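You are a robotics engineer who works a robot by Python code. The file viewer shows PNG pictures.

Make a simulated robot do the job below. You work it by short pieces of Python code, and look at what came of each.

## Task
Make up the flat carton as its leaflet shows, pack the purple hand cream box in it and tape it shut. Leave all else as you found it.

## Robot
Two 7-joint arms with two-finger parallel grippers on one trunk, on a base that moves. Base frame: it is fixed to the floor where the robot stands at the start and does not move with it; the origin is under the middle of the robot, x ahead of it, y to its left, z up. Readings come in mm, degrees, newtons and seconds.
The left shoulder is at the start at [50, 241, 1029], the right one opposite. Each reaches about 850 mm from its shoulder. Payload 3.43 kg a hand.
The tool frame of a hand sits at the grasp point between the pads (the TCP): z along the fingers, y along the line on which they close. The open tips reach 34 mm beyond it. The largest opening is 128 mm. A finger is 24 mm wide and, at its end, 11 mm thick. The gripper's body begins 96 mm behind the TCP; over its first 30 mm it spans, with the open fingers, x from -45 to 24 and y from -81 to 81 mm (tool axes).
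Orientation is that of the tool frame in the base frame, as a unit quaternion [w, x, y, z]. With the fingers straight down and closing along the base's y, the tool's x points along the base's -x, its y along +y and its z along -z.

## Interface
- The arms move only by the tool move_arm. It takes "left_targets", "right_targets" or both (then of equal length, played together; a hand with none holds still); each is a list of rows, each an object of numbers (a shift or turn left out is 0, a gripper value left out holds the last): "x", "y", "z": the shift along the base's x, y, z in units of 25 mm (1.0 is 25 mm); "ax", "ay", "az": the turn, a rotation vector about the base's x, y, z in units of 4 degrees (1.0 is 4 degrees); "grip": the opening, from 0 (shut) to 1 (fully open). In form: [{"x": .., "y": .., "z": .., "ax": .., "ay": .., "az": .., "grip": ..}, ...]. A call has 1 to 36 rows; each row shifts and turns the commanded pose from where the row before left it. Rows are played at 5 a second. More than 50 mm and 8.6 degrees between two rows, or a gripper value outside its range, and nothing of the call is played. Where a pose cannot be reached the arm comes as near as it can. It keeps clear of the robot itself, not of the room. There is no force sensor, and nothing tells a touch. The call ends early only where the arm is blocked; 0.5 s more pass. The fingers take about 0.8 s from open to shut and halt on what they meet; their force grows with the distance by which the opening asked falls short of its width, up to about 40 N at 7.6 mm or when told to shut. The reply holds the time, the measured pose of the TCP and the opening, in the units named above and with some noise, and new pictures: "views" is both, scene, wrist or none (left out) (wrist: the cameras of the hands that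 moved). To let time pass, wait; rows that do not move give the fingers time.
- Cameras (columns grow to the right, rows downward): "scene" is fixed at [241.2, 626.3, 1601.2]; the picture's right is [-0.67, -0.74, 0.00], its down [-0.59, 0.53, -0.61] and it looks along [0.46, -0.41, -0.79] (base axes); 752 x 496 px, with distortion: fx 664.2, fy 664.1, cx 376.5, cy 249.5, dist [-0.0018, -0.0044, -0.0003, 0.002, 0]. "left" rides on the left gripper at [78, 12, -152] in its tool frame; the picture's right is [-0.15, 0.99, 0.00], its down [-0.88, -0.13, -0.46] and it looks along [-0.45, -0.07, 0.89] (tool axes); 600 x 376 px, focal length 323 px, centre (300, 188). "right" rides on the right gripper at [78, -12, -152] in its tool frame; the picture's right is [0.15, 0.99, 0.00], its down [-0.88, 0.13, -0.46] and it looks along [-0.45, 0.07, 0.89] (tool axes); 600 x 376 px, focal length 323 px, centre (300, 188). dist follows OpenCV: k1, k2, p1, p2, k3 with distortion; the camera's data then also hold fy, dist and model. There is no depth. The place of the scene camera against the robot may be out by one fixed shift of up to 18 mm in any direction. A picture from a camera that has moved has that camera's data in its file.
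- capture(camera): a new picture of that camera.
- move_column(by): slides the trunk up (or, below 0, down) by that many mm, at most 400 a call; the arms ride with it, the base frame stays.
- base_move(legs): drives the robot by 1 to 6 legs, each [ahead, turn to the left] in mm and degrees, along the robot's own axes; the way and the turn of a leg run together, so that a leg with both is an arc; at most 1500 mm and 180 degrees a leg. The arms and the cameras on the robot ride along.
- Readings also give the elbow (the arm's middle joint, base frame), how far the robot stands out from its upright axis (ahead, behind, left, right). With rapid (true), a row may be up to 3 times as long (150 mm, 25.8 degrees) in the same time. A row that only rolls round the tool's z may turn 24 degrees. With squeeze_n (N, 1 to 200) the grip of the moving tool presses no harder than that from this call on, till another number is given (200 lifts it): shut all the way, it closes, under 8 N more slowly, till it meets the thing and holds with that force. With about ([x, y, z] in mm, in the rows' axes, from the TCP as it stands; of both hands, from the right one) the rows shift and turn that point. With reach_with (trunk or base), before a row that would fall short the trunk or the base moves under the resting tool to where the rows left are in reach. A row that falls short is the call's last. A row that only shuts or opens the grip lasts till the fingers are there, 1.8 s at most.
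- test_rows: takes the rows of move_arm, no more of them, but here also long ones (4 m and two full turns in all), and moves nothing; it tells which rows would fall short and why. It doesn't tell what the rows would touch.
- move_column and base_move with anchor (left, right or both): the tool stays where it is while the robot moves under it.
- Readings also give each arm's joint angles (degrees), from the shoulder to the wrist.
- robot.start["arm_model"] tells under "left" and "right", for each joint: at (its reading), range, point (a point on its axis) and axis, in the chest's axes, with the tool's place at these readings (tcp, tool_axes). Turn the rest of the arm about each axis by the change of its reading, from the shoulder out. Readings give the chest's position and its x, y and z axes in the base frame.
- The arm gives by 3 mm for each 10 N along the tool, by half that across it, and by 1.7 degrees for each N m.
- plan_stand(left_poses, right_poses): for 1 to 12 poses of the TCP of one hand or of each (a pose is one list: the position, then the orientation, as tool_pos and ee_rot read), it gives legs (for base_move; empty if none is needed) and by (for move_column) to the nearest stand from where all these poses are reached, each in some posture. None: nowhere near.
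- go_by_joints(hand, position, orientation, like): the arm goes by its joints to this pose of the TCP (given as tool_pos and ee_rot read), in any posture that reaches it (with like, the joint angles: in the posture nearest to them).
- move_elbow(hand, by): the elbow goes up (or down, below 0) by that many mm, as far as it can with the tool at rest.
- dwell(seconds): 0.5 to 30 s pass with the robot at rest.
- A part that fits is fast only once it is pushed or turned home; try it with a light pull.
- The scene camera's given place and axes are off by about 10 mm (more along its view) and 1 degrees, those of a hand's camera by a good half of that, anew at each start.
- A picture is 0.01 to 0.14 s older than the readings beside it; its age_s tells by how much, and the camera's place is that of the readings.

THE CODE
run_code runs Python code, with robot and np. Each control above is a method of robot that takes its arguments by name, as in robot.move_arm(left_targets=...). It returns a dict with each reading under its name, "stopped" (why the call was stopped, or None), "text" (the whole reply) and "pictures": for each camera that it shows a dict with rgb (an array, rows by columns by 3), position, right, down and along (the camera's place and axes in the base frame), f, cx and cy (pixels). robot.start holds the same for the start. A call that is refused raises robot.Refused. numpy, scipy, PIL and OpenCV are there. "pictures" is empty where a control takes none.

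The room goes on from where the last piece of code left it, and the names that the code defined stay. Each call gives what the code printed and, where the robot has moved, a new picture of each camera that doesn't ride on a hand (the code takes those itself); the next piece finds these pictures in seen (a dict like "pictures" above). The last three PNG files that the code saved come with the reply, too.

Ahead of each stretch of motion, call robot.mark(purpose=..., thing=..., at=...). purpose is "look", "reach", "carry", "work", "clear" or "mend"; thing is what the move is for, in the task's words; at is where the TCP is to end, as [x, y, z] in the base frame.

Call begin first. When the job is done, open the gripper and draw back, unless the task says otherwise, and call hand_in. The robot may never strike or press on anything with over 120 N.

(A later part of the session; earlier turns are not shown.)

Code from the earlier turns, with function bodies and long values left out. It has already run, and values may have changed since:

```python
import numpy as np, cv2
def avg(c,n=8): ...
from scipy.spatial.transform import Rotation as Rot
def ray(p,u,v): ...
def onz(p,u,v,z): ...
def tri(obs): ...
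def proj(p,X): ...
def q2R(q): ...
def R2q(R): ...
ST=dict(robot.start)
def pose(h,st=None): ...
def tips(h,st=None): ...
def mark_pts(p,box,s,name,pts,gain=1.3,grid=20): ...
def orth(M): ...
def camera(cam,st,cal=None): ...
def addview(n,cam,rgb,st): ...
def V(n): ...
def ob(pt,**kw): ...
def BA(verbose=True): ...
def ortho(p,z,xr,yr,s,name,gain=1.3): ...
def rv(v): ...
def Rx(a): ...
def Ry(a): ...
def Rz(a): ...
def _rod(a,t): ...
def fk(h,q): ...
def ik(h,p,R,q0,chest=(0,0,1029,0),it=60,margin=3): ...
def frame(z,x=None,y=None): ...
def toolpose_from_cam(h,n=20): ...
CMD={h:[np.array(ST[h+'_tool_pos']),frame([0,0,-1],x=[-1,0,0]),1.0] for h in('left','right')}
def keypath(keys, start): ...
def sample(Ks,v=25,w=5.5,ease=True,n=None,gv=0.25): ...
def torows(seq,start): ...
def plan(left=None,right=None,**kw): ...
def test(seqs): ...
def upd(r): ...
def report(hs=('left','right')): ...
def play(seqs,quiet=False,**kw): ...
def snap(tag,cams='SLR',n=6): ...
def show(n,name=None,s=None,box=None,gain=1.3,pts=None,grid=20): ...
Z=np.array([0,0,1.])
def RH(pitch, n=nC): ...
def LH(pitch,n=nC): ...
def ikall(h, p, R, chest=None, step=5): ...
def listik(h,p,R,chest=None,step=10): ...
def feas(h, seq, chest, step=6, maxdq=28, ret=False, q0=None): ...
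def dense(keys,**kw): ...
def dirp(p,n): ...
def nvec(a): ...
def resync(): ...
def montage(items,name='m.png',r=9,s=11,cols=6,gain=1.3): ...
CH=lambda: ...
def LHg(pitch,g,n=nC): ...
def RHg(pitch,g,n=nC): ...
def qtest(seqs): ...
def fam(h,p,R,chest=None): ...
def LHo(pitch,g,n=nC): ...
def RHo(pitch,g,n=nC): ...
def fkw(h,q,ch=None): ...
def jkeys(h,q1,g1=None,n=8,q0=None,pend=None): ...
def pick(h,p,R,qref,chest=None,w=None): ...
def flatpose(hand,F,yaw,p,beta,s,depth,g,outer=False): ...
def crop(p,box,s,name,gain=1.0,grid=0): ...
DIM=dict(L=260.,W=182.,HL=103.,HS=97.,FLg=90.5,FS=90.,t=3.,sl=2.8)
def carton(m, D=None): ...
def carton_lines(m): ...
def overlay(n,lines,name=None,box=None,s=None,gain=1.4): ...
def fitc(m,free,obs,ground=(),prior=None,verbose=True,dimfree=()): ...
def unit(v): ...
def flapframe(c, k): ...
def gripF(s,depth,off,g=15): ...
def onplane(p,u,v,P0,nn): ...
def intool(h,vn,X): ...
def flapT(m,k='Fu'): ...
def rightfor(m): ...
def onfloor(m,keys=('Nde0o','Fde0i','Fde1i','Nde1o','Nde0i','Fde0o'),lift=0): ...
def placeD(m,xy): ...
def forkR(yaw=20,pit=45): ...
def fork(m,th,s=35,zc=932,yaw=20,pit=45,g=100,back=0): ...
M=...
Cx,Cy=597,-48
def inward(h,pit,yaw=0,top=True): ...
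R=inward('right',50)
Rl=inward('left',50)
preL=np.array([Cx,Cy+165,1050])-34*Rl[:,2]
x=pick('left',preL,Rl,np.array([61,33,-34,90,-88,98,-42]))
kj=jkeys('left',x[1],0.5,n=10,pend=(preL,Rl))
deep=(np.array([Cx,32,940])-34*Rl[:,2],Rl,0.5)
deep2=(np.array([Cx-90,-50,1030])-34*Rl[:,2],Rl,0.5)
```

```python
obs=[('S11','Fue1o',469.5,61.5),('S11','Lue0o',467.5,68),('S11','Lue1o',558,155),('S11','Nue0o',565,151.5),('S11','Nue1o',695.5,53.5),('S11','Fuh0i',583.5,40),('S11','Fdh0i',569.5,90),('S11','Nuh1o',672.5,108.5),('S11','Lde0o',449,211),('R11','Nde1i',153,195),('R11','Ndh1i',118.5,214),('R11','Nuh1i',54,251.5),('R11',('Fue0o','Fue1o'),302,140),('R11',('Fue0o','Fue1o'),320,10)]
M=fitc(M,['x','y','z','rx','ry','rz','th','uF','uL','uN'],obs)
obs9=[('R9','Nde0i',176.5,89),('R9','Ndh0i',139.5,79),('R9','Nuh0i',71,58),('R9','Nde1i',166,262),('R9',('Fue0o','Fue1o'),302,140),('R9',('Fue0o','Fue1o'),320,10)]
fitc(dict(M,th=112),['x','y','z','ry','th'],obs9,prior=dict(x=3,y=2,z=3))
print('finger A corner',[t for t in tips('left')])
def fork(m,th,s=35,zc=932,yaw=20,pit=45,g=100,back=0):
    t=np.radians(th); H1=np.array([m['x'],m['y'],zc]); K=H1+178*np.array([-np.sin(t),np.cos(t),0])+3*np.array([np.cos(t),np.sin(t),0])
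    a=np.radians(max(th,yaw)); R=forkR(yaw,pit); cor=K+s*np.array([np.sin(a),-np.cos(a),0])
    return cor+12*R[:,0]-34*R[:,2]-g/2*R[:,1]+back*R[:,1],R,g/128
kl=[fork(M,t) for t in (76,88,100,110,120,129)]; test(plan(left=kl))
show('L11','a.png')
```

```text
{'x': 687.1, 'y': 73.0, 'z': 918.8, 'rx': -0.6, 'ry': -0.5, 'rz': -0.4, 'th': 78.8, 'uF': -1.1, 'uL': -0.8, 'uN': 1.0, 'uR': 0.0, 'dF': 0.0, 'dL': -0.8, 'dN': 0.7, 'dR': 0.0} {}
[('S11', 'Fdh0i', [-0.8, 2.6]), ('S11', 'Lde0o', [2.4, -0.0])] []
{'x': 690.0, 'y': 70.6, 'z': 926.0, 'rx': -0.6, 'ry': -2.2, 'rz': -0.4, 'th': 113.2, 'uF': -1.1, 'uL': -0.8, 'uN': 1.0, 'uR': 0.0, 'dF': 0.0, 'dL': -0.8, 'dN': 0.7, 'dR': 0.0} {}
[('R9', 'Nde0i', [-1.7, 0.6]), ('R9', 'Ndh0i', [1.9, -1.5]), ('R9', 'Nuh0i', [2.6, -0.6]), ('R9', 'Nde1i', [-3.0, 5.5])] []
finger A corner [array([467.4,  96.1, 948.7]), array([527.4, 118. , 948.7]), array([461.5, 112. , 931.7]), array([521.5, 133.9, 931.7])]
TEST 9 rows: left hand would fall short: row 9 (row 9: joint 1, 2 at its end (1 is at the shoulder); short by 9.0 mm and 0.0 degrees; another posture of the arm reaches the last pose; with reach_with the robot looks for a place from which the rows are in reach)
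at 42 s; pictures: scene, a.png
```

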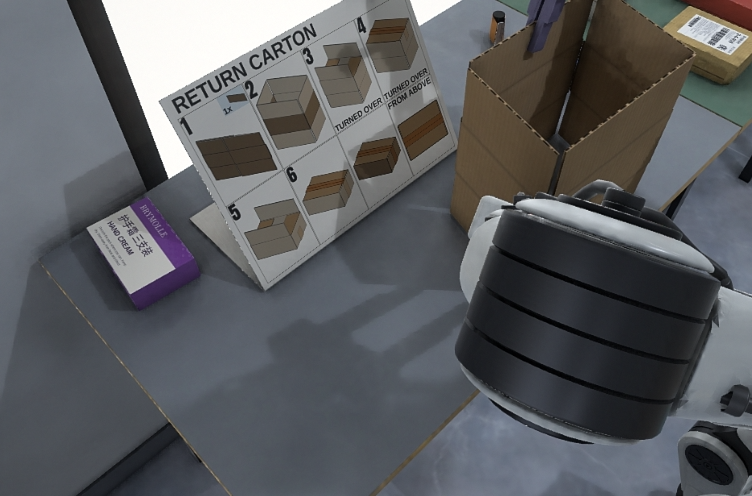

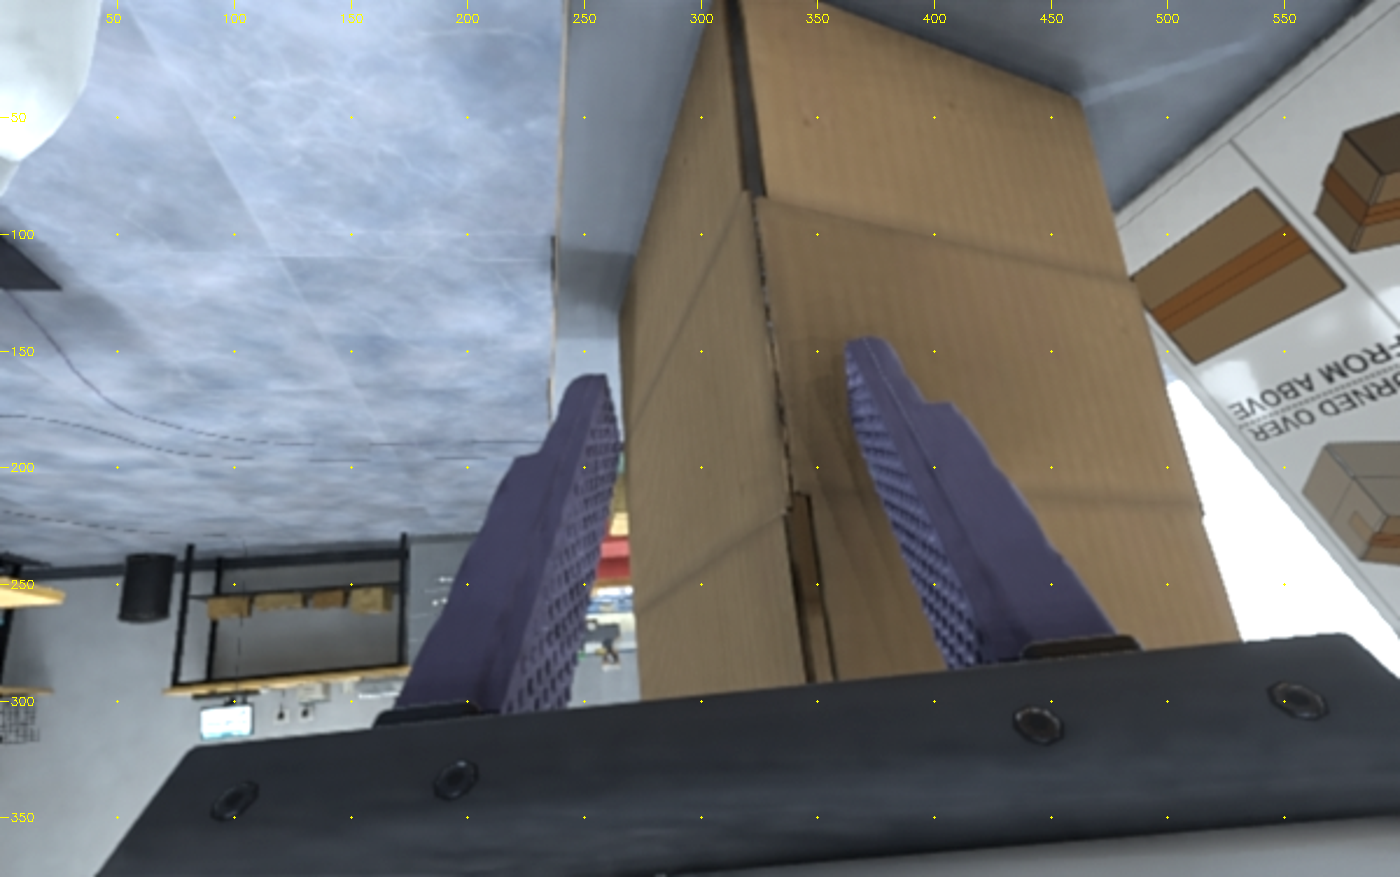

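```python
kl=[fork(M,77,s=55,back=0)]+[fork(M,t,s=62) for t in (88,100,110,120,127.5)]
ko=[fork(M,t,s=62) for t in (115,100,85)]+[(np.array([520,135,975.]),None,0.6)]
r=test(plan(left=kl+ko))
if 'every row' in r['text']:
    robot.mark(purpose='work',thing='flat carton',at=list(kl[-1][0]))
    play(plan(left=kl,v=15)); snap('12')
    robot.mark(purpose='clear',thing='flat carton',at=[520,135,975])
    play(plan(left=ko,v=20)); snap('13'); overlay('S13',carton_lines(dict(M,th=90)),'a.png',box=(430,0,730,240)); overlay('R13',carton_lines(dict(M,th=90)),'b.png',gain=2); overlay('R12',carton_lines(dict(M,th=128)),'c.png',gain=2)
```

```text
TEST 13 rows: every row is in reach
left pos [537.1  18.7 951.1] err [2.  0.5 3.5] rot err [-0.1  0.   0.1] gap 99.4 q [-65.3, 146.5, 43.3, 116.5, 83.4, -7.9, 14.7] elb [385.9, 401.1, 1298.1]
t 45.6 chest [90.6, 0.5, 1198.0] base [90.5, -0.1, -0.1]
left pos [520.1 136.5 976.9] err [0.1 1.5 1.9] rot err [-0.2 -0.   0.2] gap 77.1 q [-56.9, 120.7, 38.9, 121.8, 123.4, -22.0, -39.3] elb [290.3, 500.3, 1278.0]
t 47.7 chest [89.1, 0.0, 1196.8] base [90.5, -0.1, -0.1]
at 48 s; pictures: scene, a.png, b.png, c.png
```

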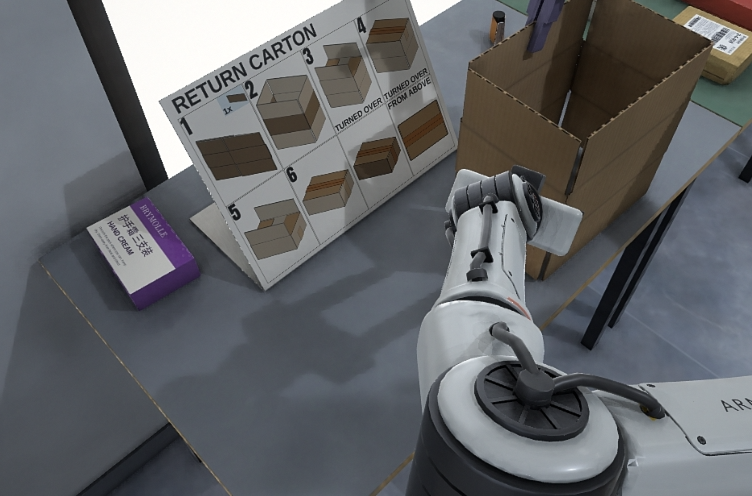

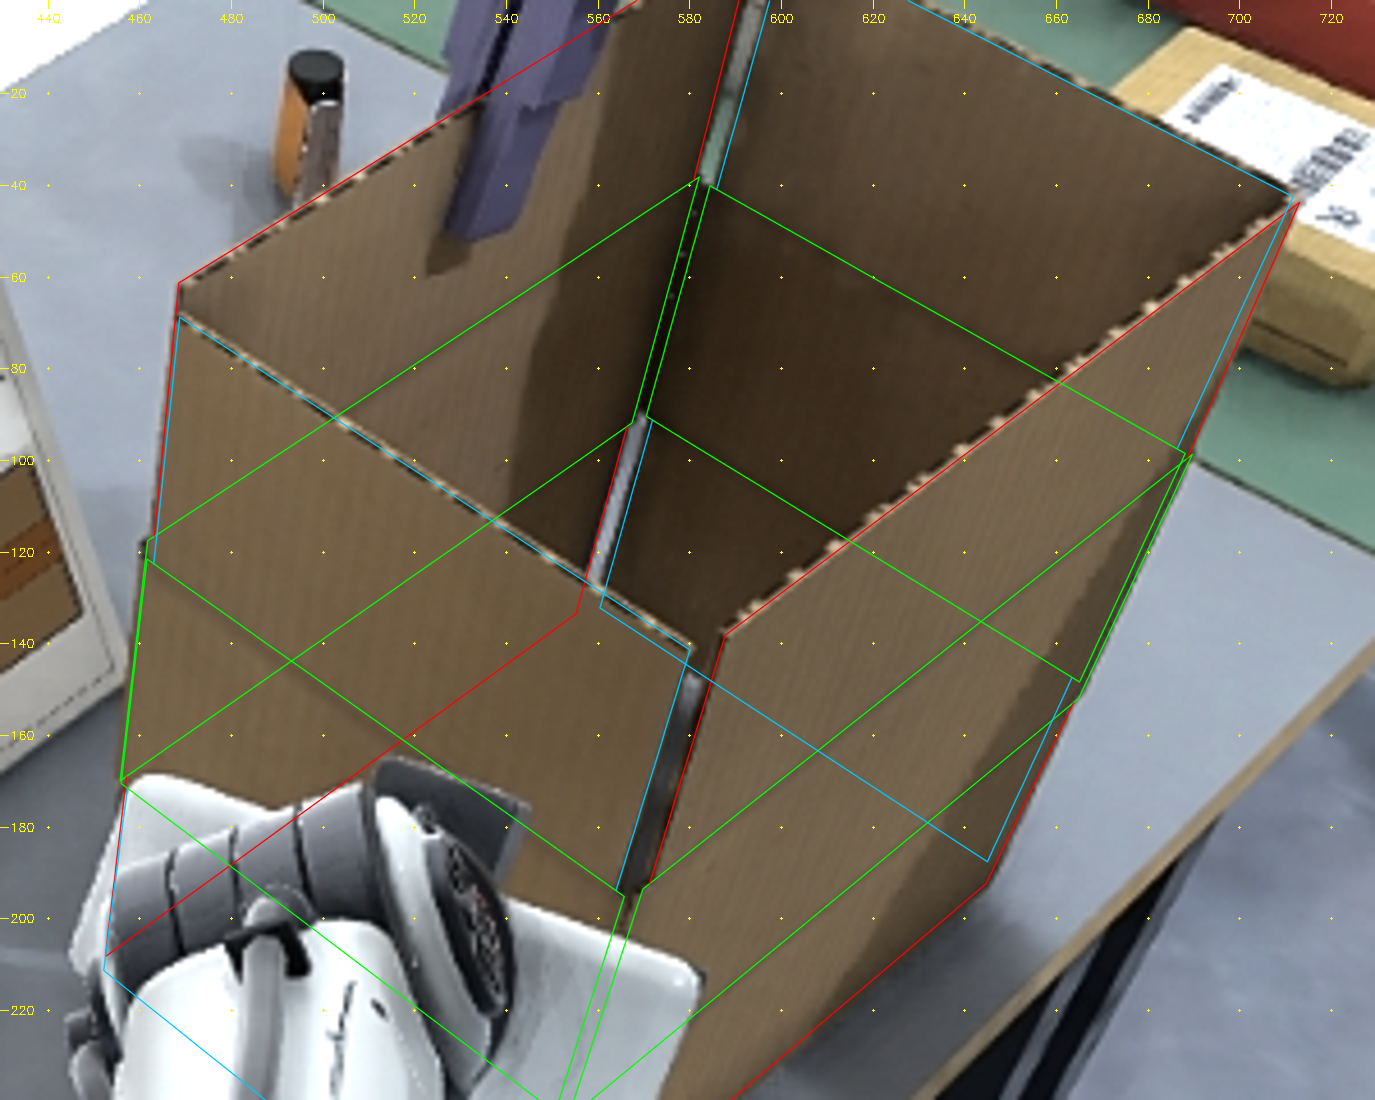

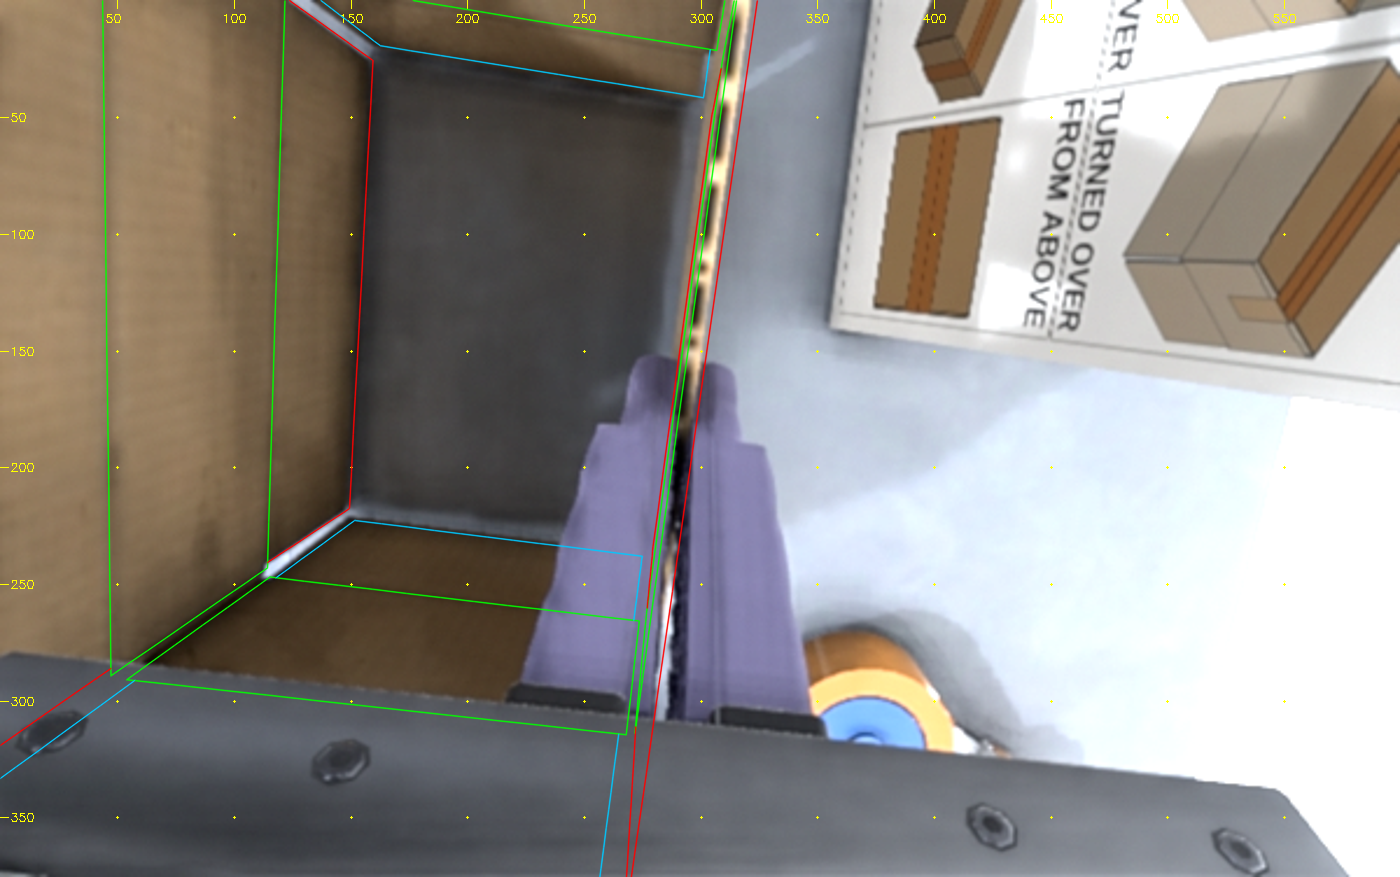

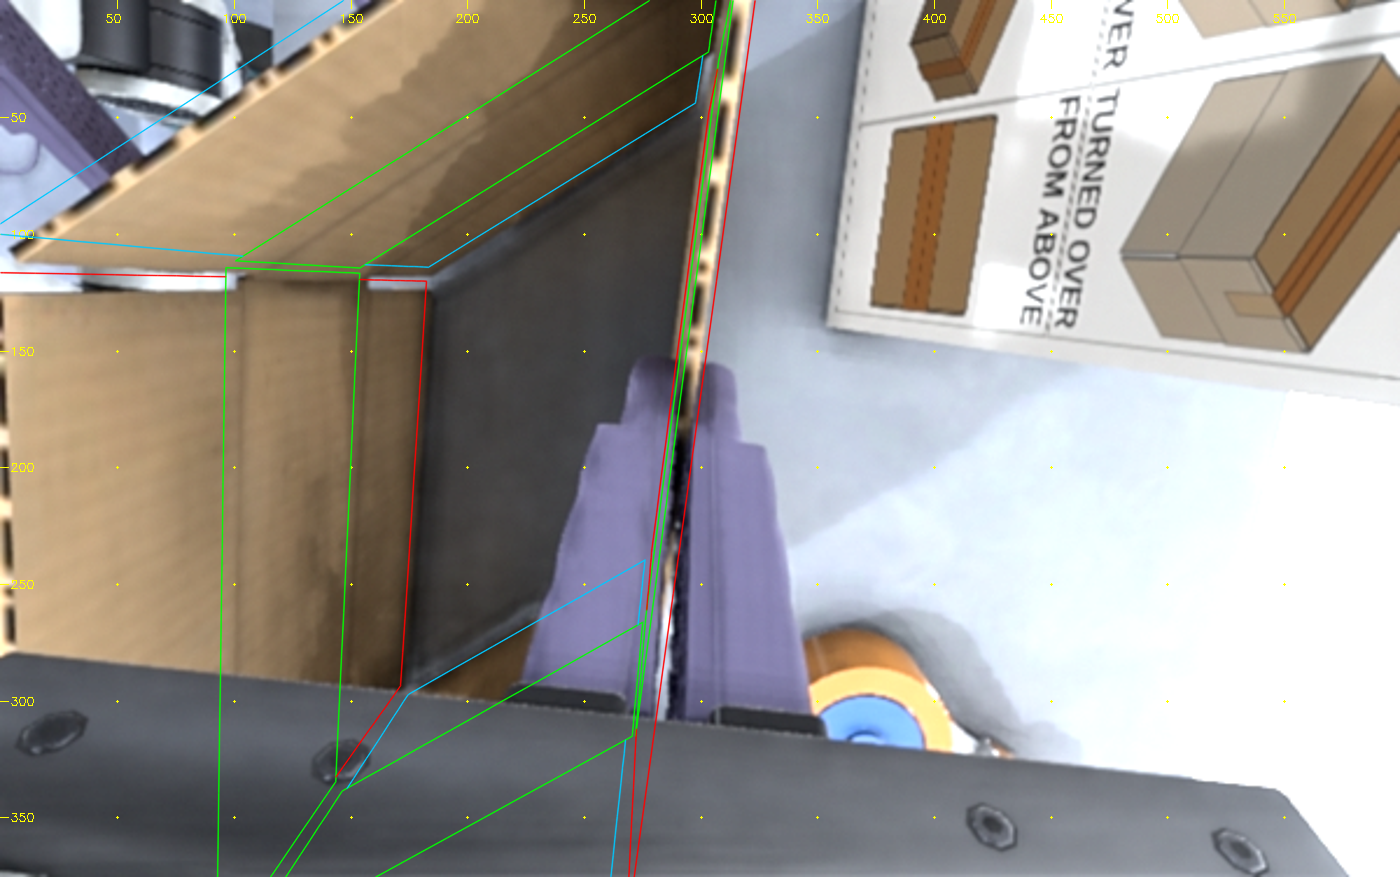

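```python
M=dict(M,th=90,z=921,rx=0,ry=0,uF=0,uL=0,uN=0,dL=0,dN=0)
def centre(m):
    c=carton(m); return (c['Fuh0i']+c['Fuh1i']+c['Nuh0i']+c['Nuh1i'])/4
C=centre(M); print(C); Cx,Cy=C[:2]
Rl=inward('left',50); preL=np.array([Cx,Cy+165,1055])-34*Rl[:,2]
for qr in ([61,33,-34,90,-88,98,-42],):
    x=pick('left',preL,Rl,np.array([69,41,-49,90,-78,88,-44])); print(x)
    kj=jkeys('left',x[1],n=10)
    for k in kj: print(k[0],np.round(k[1][:,2],2),'tips',np.round(k[0]+k[1]@[0,50,34]),np.round(k[0]+k[1]@[0,-50,34]))
```

```text
[597.2 -54.6 972.2]
(60, array([ 71.3,  41.8, -49.3,  88.7, -75.8,  89.4, -44.6]), array([ 372.6,  435.8, 1131.8]), np.float64(25.554756631195403))
[ 612.3  218.9 1042.1] [ 0.6 -0.6 -0.5] tips [ 673.  220. 1047.] [ 594.  178. 1001.]
[ 655.5  288.5 1125.3] [ 0.8 -0.5 -0.3] tips [ 708.  291. 1156.] [ 660.  252. 1078.]
[ 657.9  332.1 1196.6] [ 0.9 -0.5  0. ] tips [ 694.  330. 1245.] [ 681.  301. 1150.]
[ 637.9  343.6 1240.3] [ 0.8 -0.6  0.2] tips [ 656.  333. 1297.] [ 674.  316. 1200.]
[ 611.7  323.8 1253.2] [ 0.7 -0.7  0.3] tips [ 611.  303. 1310.] [ 656.  299. 1220.]
[ 588.4  279.8 1239.3] [ 0.5 -0.8  0.3] tips [ 571.  249. 1289.] [ 636.  254. 1213.]
[ 571.7  223.5 1205.1] [ 0.2 -0.9  0.2] tips [ 540.  186. 1240.] [ 621.  196. 1182.]
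[ 564.3  170.6 1158.4] [ 0.1 -1.  -0.1] tips [ 521.  132. 1175.] [ 612.  142. 1136.]
[ 571.2  136.9 1110.7] [-0.  -0.9 -0.4] tips [ 521.  103. 1105.] [ 619.  109. 1086.]
[ 597.3  132.4 1081. ] [ 0.  -0.6 -0.8] tips [ 547.  111. 1055.] [ 647.  111. 1055.]
at 48 s; pictures: none, as the robot has not moved
```

```python
x2=pick('left',preL,Rl,np.array([69,41,-49,90,104,-88,136])); print(x2)
for k in jkeys('left',x2[1],n=10): print(k[0],np.round(k[1][:,2],2),'tips',np.round(k[0]+k[1]@[0,50,34]),np.round(k[0]+k[1]@[0,-50,34]))
```

```text
(60, array([ 71.3,  41.8, -49.3,  88.7, 104.2, -89.4, 135.4]), array([ 372.6,  435.8, 1131.8]), np.float64(25.55475663119539))
[550.9 217.  996.3] [ 0.4 -0.6 -0.7] tips [601. 230. 964.] [526. 165. 979.]
[ 564.   282.9 1013.4] [ 0.4 -0.5 -0.7] tips [602. 307. 972.] [ 556.  224. 1005.]
[ 566.4  328.3 1021. ] [ 0.5 -0.5 -0.7] tips [589. 353. 971.] [ 577.  269. 1023.]
[ 566.7  349.2 1019.7] [ 0.5 -0.5 -0.7] tips [574. 367. 962.] [ 593.  296. 1030.]
[ 570.3  345.3 1014.6] [ 0.5 -0.6 -0.7] tips [564. 350. 955.] [ 608.  301. 1030.]
[ 578.4  319.6 1012.2] [ 0.4 -0.7 -0.6] tips [560. 311. 955.] [ 625.  283. 1026.]
[ 588.6  277.7 1017.4] [ 0.3 -0.7 -0.6] tips [559. 260. 968.] [ 640.  247. 1025.]
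[ 596.7  227.4 1031.8] [ 0.2 -0.8 -0.6] tips [558. 205. 991.] [ 650.  199. 1030.]
[ 599.6  176.6 1053.9] [ 0.1 -0.7 -0.7] tips [ 553.  154. 1022.] [ 652.  149. 1040.]
[ 597.3  132.3 1081. ] [ 0.  -0.6 -0.8] tips [ 547.  110. 1055.] [ 647.  110. 1055.]
at 48 s; pictures: none, as the robot has not moved
```

```python
robot.mark(purpose='reach',thing='left short flap of the carton',at=list(preL))
r=robot.go_by_joints(hand='left',position=list(map(float,preL)),orientation=list(map(float,R2q(Rl))),like=list(map(float,x[1]))); upd(r); print(r['stopped'])
CMD['left'][0]=preL.copy(); CMD['left'][1]=Rl; report()
snap('14'); overlay('L14',carton_lines(M),'a.png',gain=1.3)
```

```text
None
left pos [ 596.1  131.9 1080.8] err [-1.1 -0.3 -0.2] rot err [-0.1 -0.1 -0.1] gap 77.1 q [71.5, 42.4, -50.3, 89.1, -75.4, 88.6, -44.9] elb [369.8, 437.2, 1135.6]
right pos [ 686.5  -58.8 1056. ] err [-1.7  0.6  1.8] rot err [-0.2  0.1 -0.2] gap 2.3 q [88.2, 10.2, -64.8, 51.0, -95.9, 98.4, -49.6] elb [447.0, -278.5, 1199.9]
t 53.1 chest [89.4, 0.5, 1198.4] base [90.5, -0.1, -0.1]
at 53 s; pictures: scene, a.png
```

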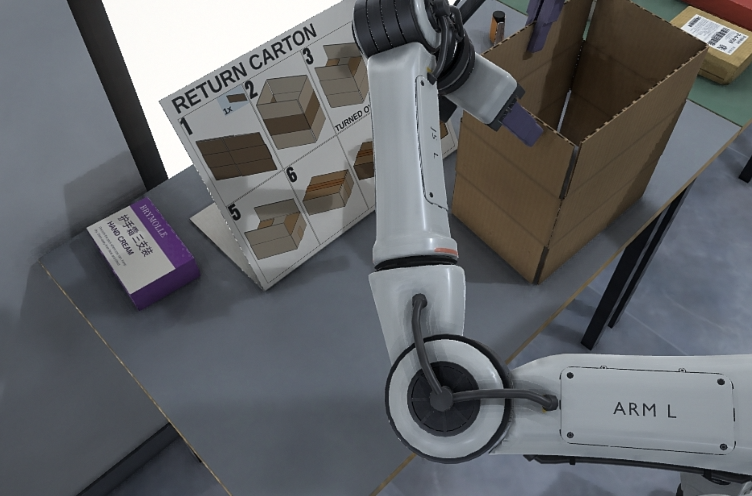

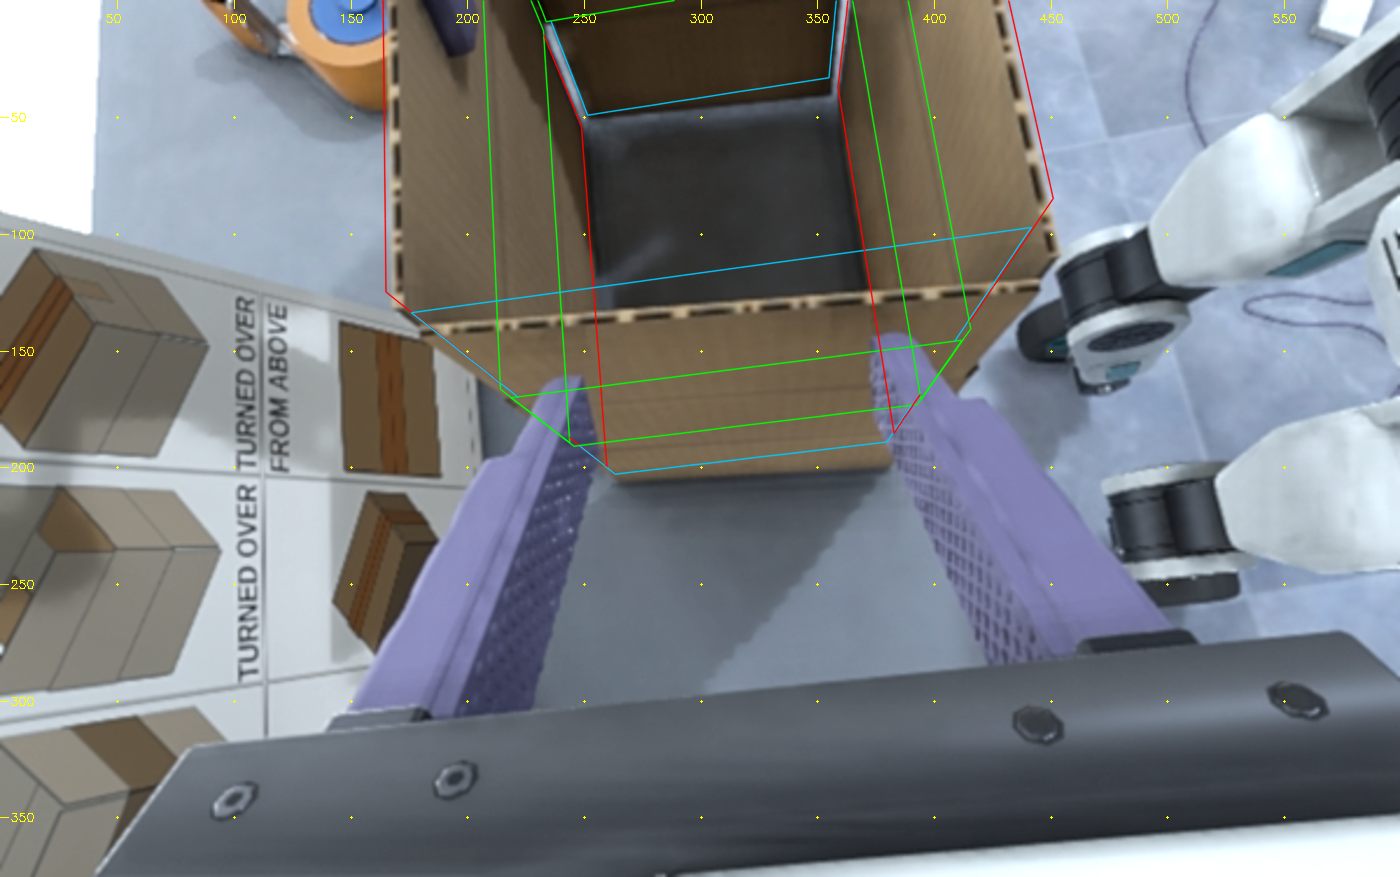

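```python
it=[('L14','Fue1o',168,133),('L14','Lue0o',179,143),('L14','Lue1o',446,124),('L14','Nue0o',454,108),('L14','Lde0o',263,206.5),('L14','Lde1o',380,200),('L14','Rde1i',252,53),('L14','Rde0i',356,41),('L14','Fuh1o',217,172),
('S14','Lue1o',573,145),('S14','Nue0o',580,141),('S14','Nue1o',706,47),('S14','Lde0o',452,211),('S14','Lde1o',531,282),('S14','Nde0o',537,283),('S14','Nde1o',641,196),('S14','Nuh0o',566,198),('S14','Ndh0o',548,246)]
montage(it,gain=1.6)
```

```text
at 53 s; pictures: m.png
```

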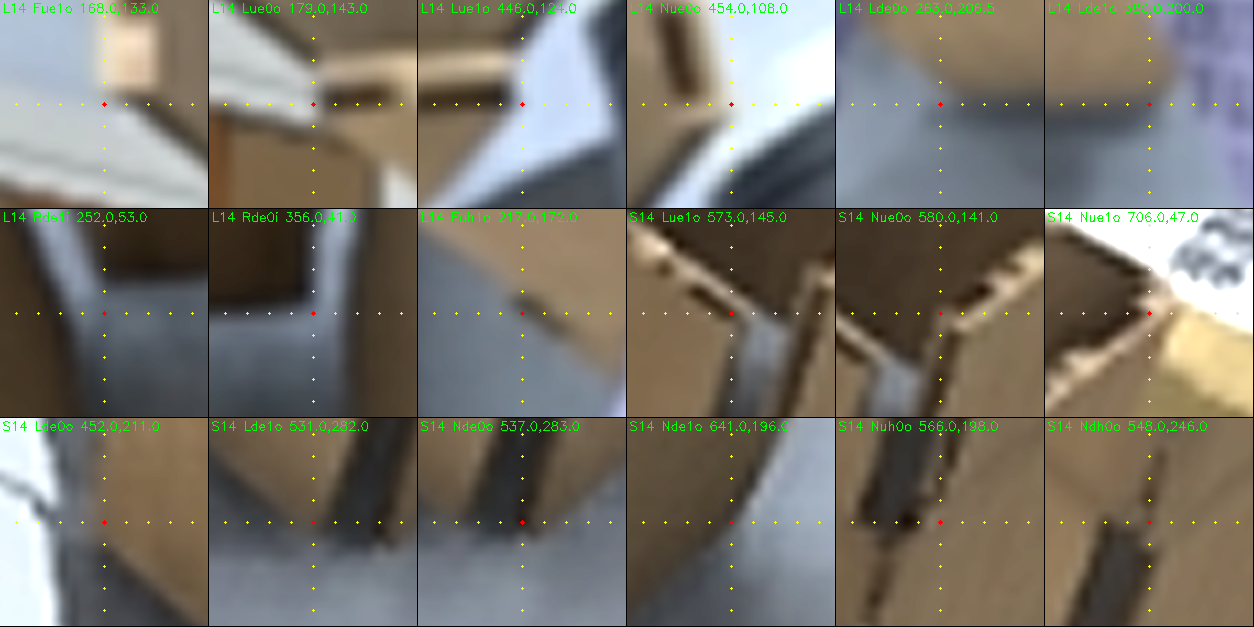

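```python
obs=[('L14','Fue1o',167.5,132),('L14','Lue0o',179.5,144),('L14','Lue1o',445.3,124.3),('L14','Nue0o',454,109),('L14','Lde0o',264,206),('L14','Lde1o',381,199.5),('L14','Rde1i',251.5,50.5),('L14','Rde0i',355.6,40.3),('L14','Fuh1o',216,171),
('S14','Lue1o',573.7,146.3),('S14','Nue0o',581.5,143),('S14','Nue1o',708,46.5),('S14','Lde0o',451,213),('S14','Lde1o',531.7,283),('S14','Nde0o',538.5,284),('S14','Nde1o',640.5,197),('S14','Nuh0o',565,198),('S14','Ndh0o',549,248),('R14',('Fue0o','Fue1o'),302,140),('R14',('Fue0o','Fue1o'),320,10)]
M=fitc(M,['x','y','z','rx','ry','rz','th','uF','uL','uN'],obs,ground=['Fde0i','Fde1i','Nde0i','Nde1i'],dimfree=['L','W','HL','FLg','FS','sl'])
print(centre(M))
```

```text
{'x': 685.9, 'y': 77.6, 'z': 920.2, 'rx': -0.0, 'ry': -0.0, 'rz': -0.1, 'th': 86.5, 'uF': -0.4, 'uL': -1.4, 'uN': 0.8, 'uR': 0.0, 'dF': 0.0, 'dL': 0.0, 'dN': 0.0, 'dR': 0.0} {'L': 259.4, 'W': 178.4, 'HL': 100.7, 'FLg': 89.0, 'FS': 88.1, 'sl': 3.2}
[('L14', 'Nue0o', [0.2, -1.4]), ('L14', 'Lde1o', [0.5, -1.3]), ('S14', 'Lue1o', [-2.0, -0.2]), ('S14', 'Nue1o', [-0.7, 1.3]), ('S14', 'Nuh0o', [-1.8, 0.4]), ('S14', 'Ndh0o', [-1.5, 0.7])] [ 0.1 -0.1 -0.1  0. ]
[596.7 -44.9 971.5]
at 53 s; pictures: none, as the robot has not moved
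```

```python
DIM.update(L=259.,W=178.4,HL=101.,HS=95.,FLg=89.,FS=88.5,sl=3.2)
def hingeframe(m,w,ud='u'):
    c=carton(m); a=(c[w+ud+'h0i']+c[w+ud+'h0o'])/2; b=(c[w+ud+'h1i']+c[w+ud+'h1o'])/2
    t=unit(b-a); inn=unit(c[w+ud+'h0i']-c[w+ud+'h0o']); return (a+b)/2,t,inn
def flappush(m,w,al,be,r0=64,g=60,off=0):
    H,t,inn=hingeframe(m,w); al=np.radians(al); be=np.radians(be)
    f=inn*np.sin(al)+Z*np.cos(al); n=-inn*np.cos(al)+Z*np.sin(al); zt=inn*np.cos(be)-Z*np.sin(be); xt=inn*np.sin(be)+Z*np.cos(be)
    T=H+(r0+12)*f+(1.5+off)*n-12*xt if al<be else H+(r0-12)*f+(1.5+off)*n+12*xt
    return T-34*zt,frame(zt,x=xt),g/128
pr=CMD['right'][0]; Rr=CMD['right'][1]
fR=flappush(M,'R',0,45,off=8); fL=flappush(M,'L',0,45,off=8); print(fR[0],fL[0])
kr=[(pr+[-3,-12,55],Rr,0.25),(np.array([640,-185,1125.]),(Rot.from_matrix(fR[1]@Rr.T)**0.6).as_matrix()@Rr,0.4),(fR[0]+[3,-12,40],fR[1],fR[2]),fR]
kl=[(None,None,None),(None,None,None),(0.5*(CMD['left'][0]+fL[0]),fL[1],fL[2]),fL]
al=[0,15,30,45,60,75,90,105,120,130,138]; be=[45,45,46,47,49,51,54,56,58,60,61]
fl=[flappush(M,'L',a,b) for a,b in zip(al,be)]; fr=[flappush(M,'R',a,b) for a,b in zip(al,be)]
r=test(plan(left=kl+fl,right=kr+fr))
if r['text'].count('short')==0:
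    robot.mark(purpose='clear',thing='far long flap of the carton',at=list(kr[0][0]))
    play(plan(right=[(None,None,0.2)],gv=1),quiet=True)
    robot.mark(purpose='reach',thing='short flaps of the carton',at=list(fR[0]))
    play(plan(left=kl,right=kr,v=22)); snap('15'); overlay('L15',carton_lines(M),'a.png'); overlay('R15',carton_lines(M),'b.png')
```

```text
[ 593.4 -219.1 1059.5] [ 599.6  126.8 1059.2]
TEST 20 rows: every row is in reach
left pos [ 600.9  127.9 1058.6] err [ 1.3  1.1 -0.6] rot err [-0.1  0.3  0. ] gap 60.1 q [67.0, 41.7, -49.1, 85.7, -72.5, 86.7, -52.8] elb [367.2, 434.6, 1116.9]
right pos [ 593.1 -218.6 1061.5] err [-0.3  0.5  2. ] rot err [0.  0.3 0.1] gap 60.0 q [61.8, 52.7, -42.1, 87.7, -70.2, 88.8, -54.6] elb [319.9, -476.3, 1117.7]
t 57.6 chest [89.4, 0.4, 1198.4] base [90.5, -0.1, -0.1]
at 58 s; pictures: scene, a.png, b.png
```

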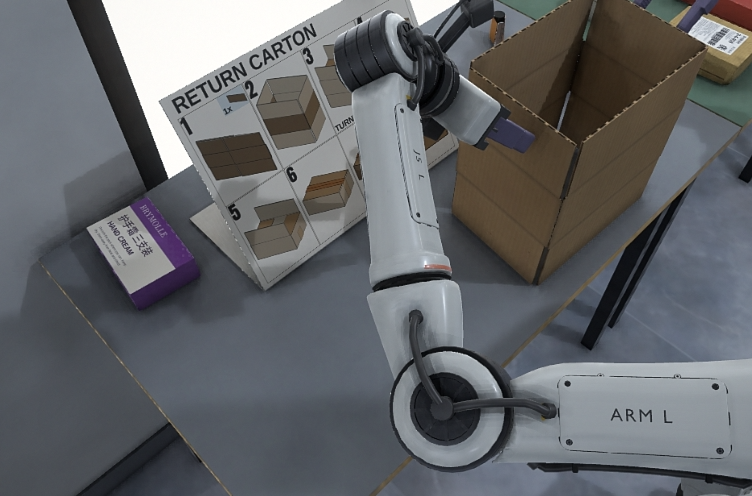

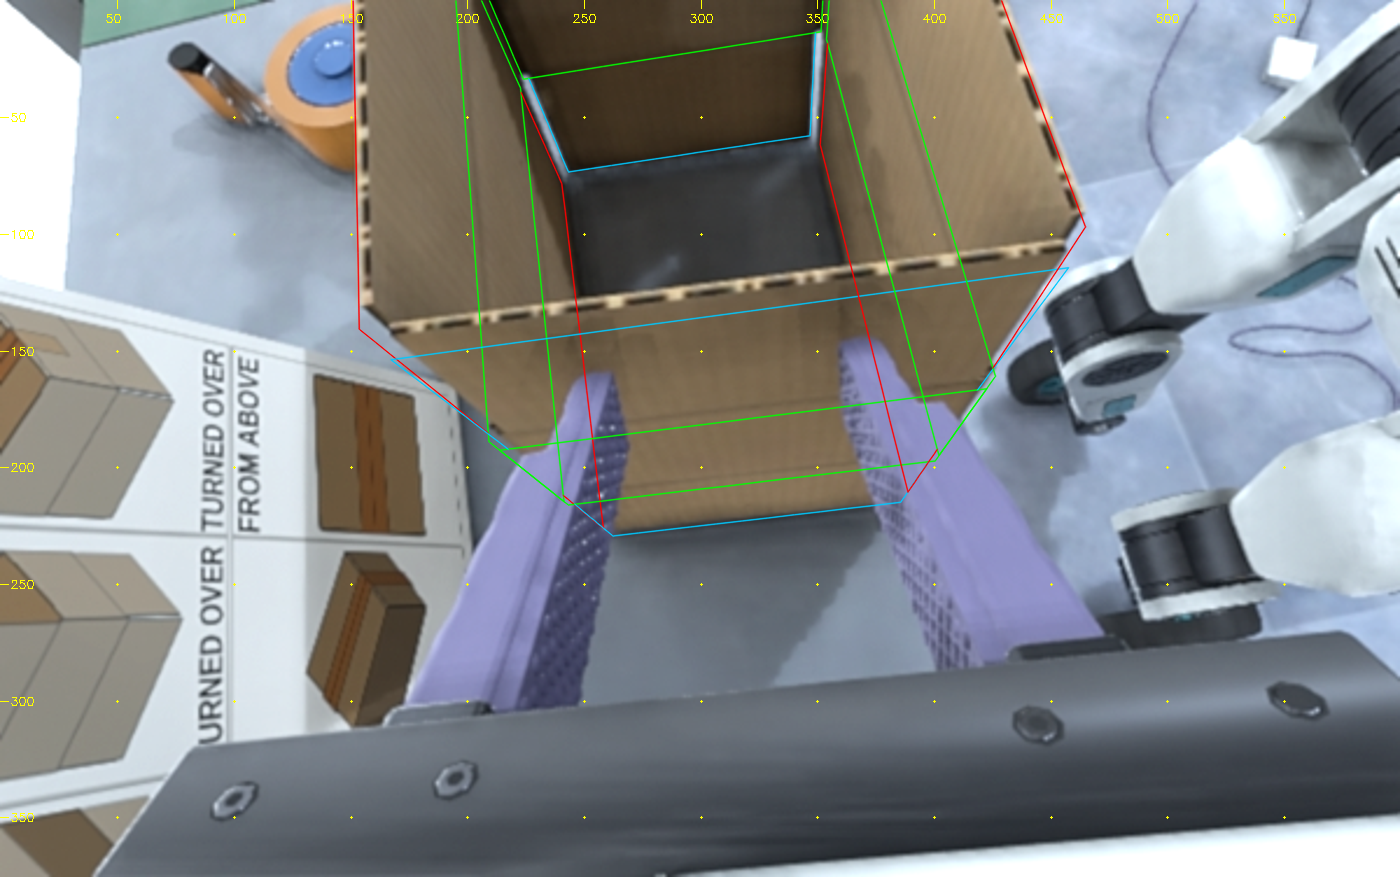

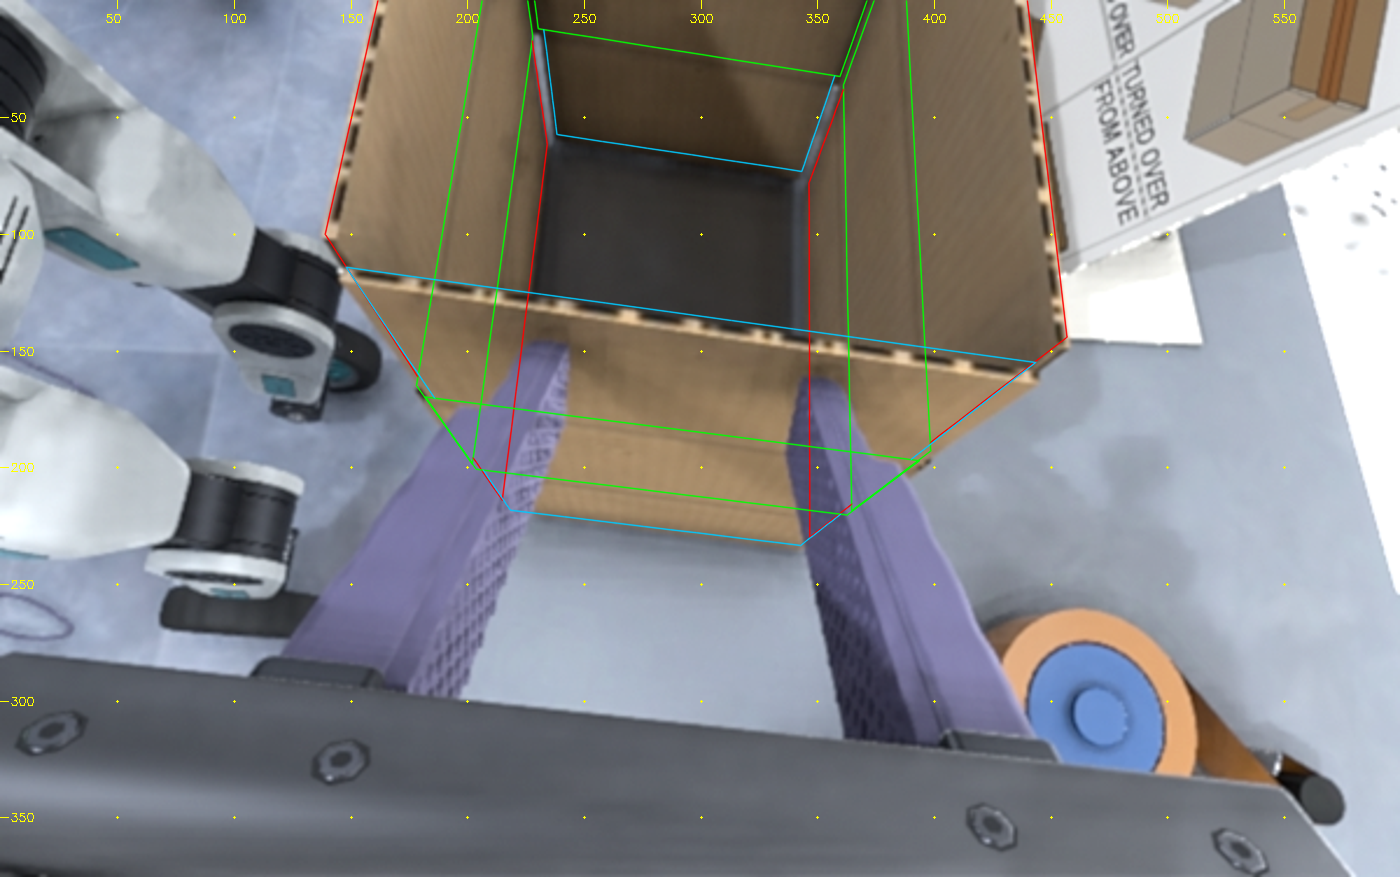

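```python
it=[('L15','Fue1o',153.5,129.5),('L15','Lue0o',167,143),('L15','Lue1o',457,106),('L15','Nue0o',464.5,91.5),('L15','Lde0o',262,229),('L15','Rde1i',243,74),('L15','Rde0i',347,59),('L15','Fuh1o',209,182),('L15','Nuh0o',425,157),
('R15','Nue1o',138.5,102),('R15','Rue0o',145.5,119),('R15','Rue1o',444,163),('R15','Fue0o',457,149),('R15','Rde1o',343,234),('R15','Lde1i',238,58),('R15','Lde0i',343,74),('R15','Fuh0o',398.5,198),('R15','Nuh1o',178,166)]
montage(it,gain=1.4)
```

```text
at 58 s; pictures: m.png
```

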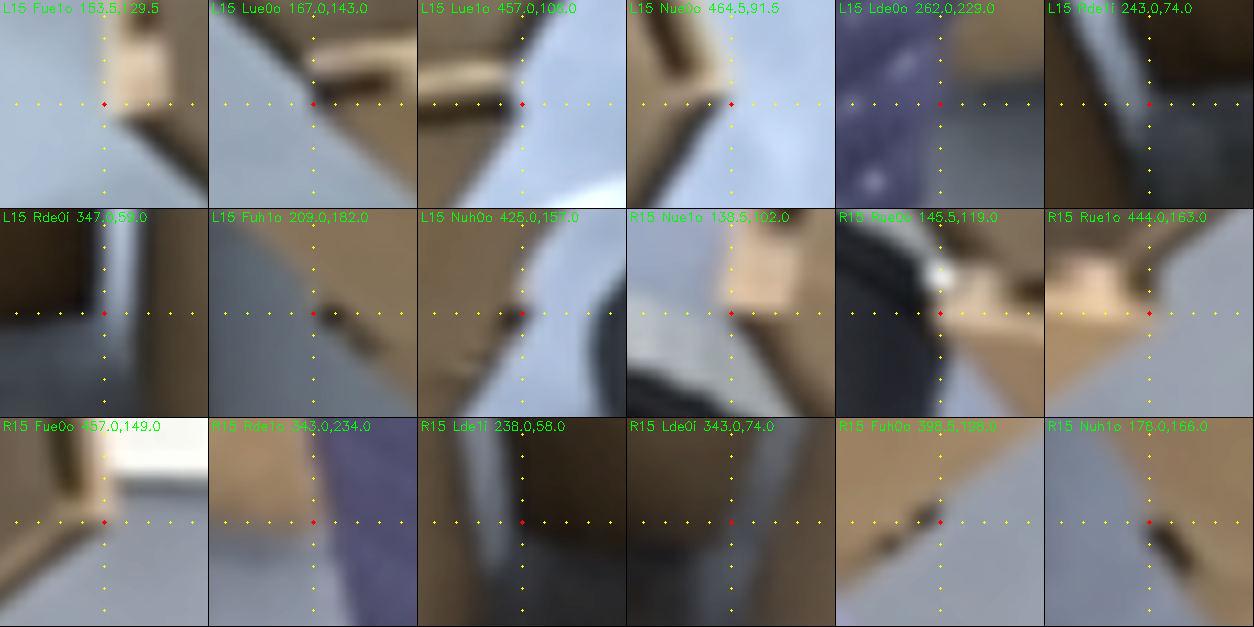

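```python
obs=[('L15','Fue1o',153.5,130.5),('L15','Lue0o',167,143),('L15','Lue1o',456,107),('L15','Nue0o',464.8,90.7),('L15','Rde1i',243,73.5),('L15','Rde0i',346.5,59.3),('L15','Fuh1o',209,181.5),('L15','Nuh0o',425.3,156.7),
('R15','Nue1o',137.7,101.8),('R15','Rue0o',145.5,120),('R15','Rue1o',444.5,164),('R15','Fue0o',457.7,148.7),('R15','Lde1i',237.5,60),('R15','Lde0i',342,75.5),('R15','Fuh0o',398.7,197.5),('R15','Nuh1o',177.7,166),('R15',('Rde0o','Rde1o'),340,235),('L15',('Lde0o','Lde1o'),268,227)]
M=fitc(M,['x','y','z','rx','ry','rz','th','uF','uL','uN','uR','dL','dR'],obs,ground=['Fde0i','Fde1i','Nde0i','Nde1i'],dimfree=['L','W','HL','FLg','FS','sl'])
print(centre(M))
```

```text
{'x': 685.6, 'y': 71.3, 'z': 920.0, 'rx': -0.0, 'ry': -0.1, 'rz': 0.0, 'th': 85.6, 'uF': -0.6, 'uL': -1.3, 'uN': 0.3, 'uR': -1.9, 'dF': 0.0, 'dL': -2.5, 'dN': 0.0, 'dR': 0.4} {'L': 256.3, 'W': 179.1, 'HL': 99.9, 'FLg': 89.0, 'FS': 89.9, 'sl': 3.7}
[] [ 0.2  0.  -0.2 -0. ]
[596.7 -51.3 970.5]
at 58 s; pictures: none, as the robot has not moved
```

```python
DIM.update(L=256.5,W=179.,HL=100.,HS=94.,FLg=89.,FS=90.,sl=3.6)
fl=[flappush(M,'L',a,b) for a,b in zip(al,be)]; fr=[flappush(M,'R',a,b) for a,b in zip(al,be)]
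seqs=plan(left=fl,right=fr,v=9); r=test(seqs)
robot.mark(purpose='work',thing='short flaps of the carton',at=list(fr[-1][0]))
play(seqs); snap('16'); m=dict(M,uL=138,uR=138); overlay('L16',carton_lines(m),'a.png'); overlay('R16',carton_lines(m),'b.png')
```

```text
TEST 20 rows: every row is in reach
left pos [592.7  45.9 966.2] err [-1.4 -4.   1.4] rot err [-0.3 -0.1  0.2] gap 60.1 q [68.5, 29.5, -63.1, 87.1, -90.2, 82.3, -42.2] elb [404.7, 377.1, 1106.1]
right pos [ 598.2 -146.   967.7] err [-0.4  4.   2.7] rot err [ 0.2 -0.4  0.3] gap 60.0 q [63.1, 42.4, -55.4, 92.5, -89.6, 84.2, -42.9] elb [357.0, -440.8, 1099.7]
t 62.0 chest [89.0, 0.5, 1198.4] base [90.5, -0.1, -0.1]
at 62 s; pictures: scene, a.png, b.png
```

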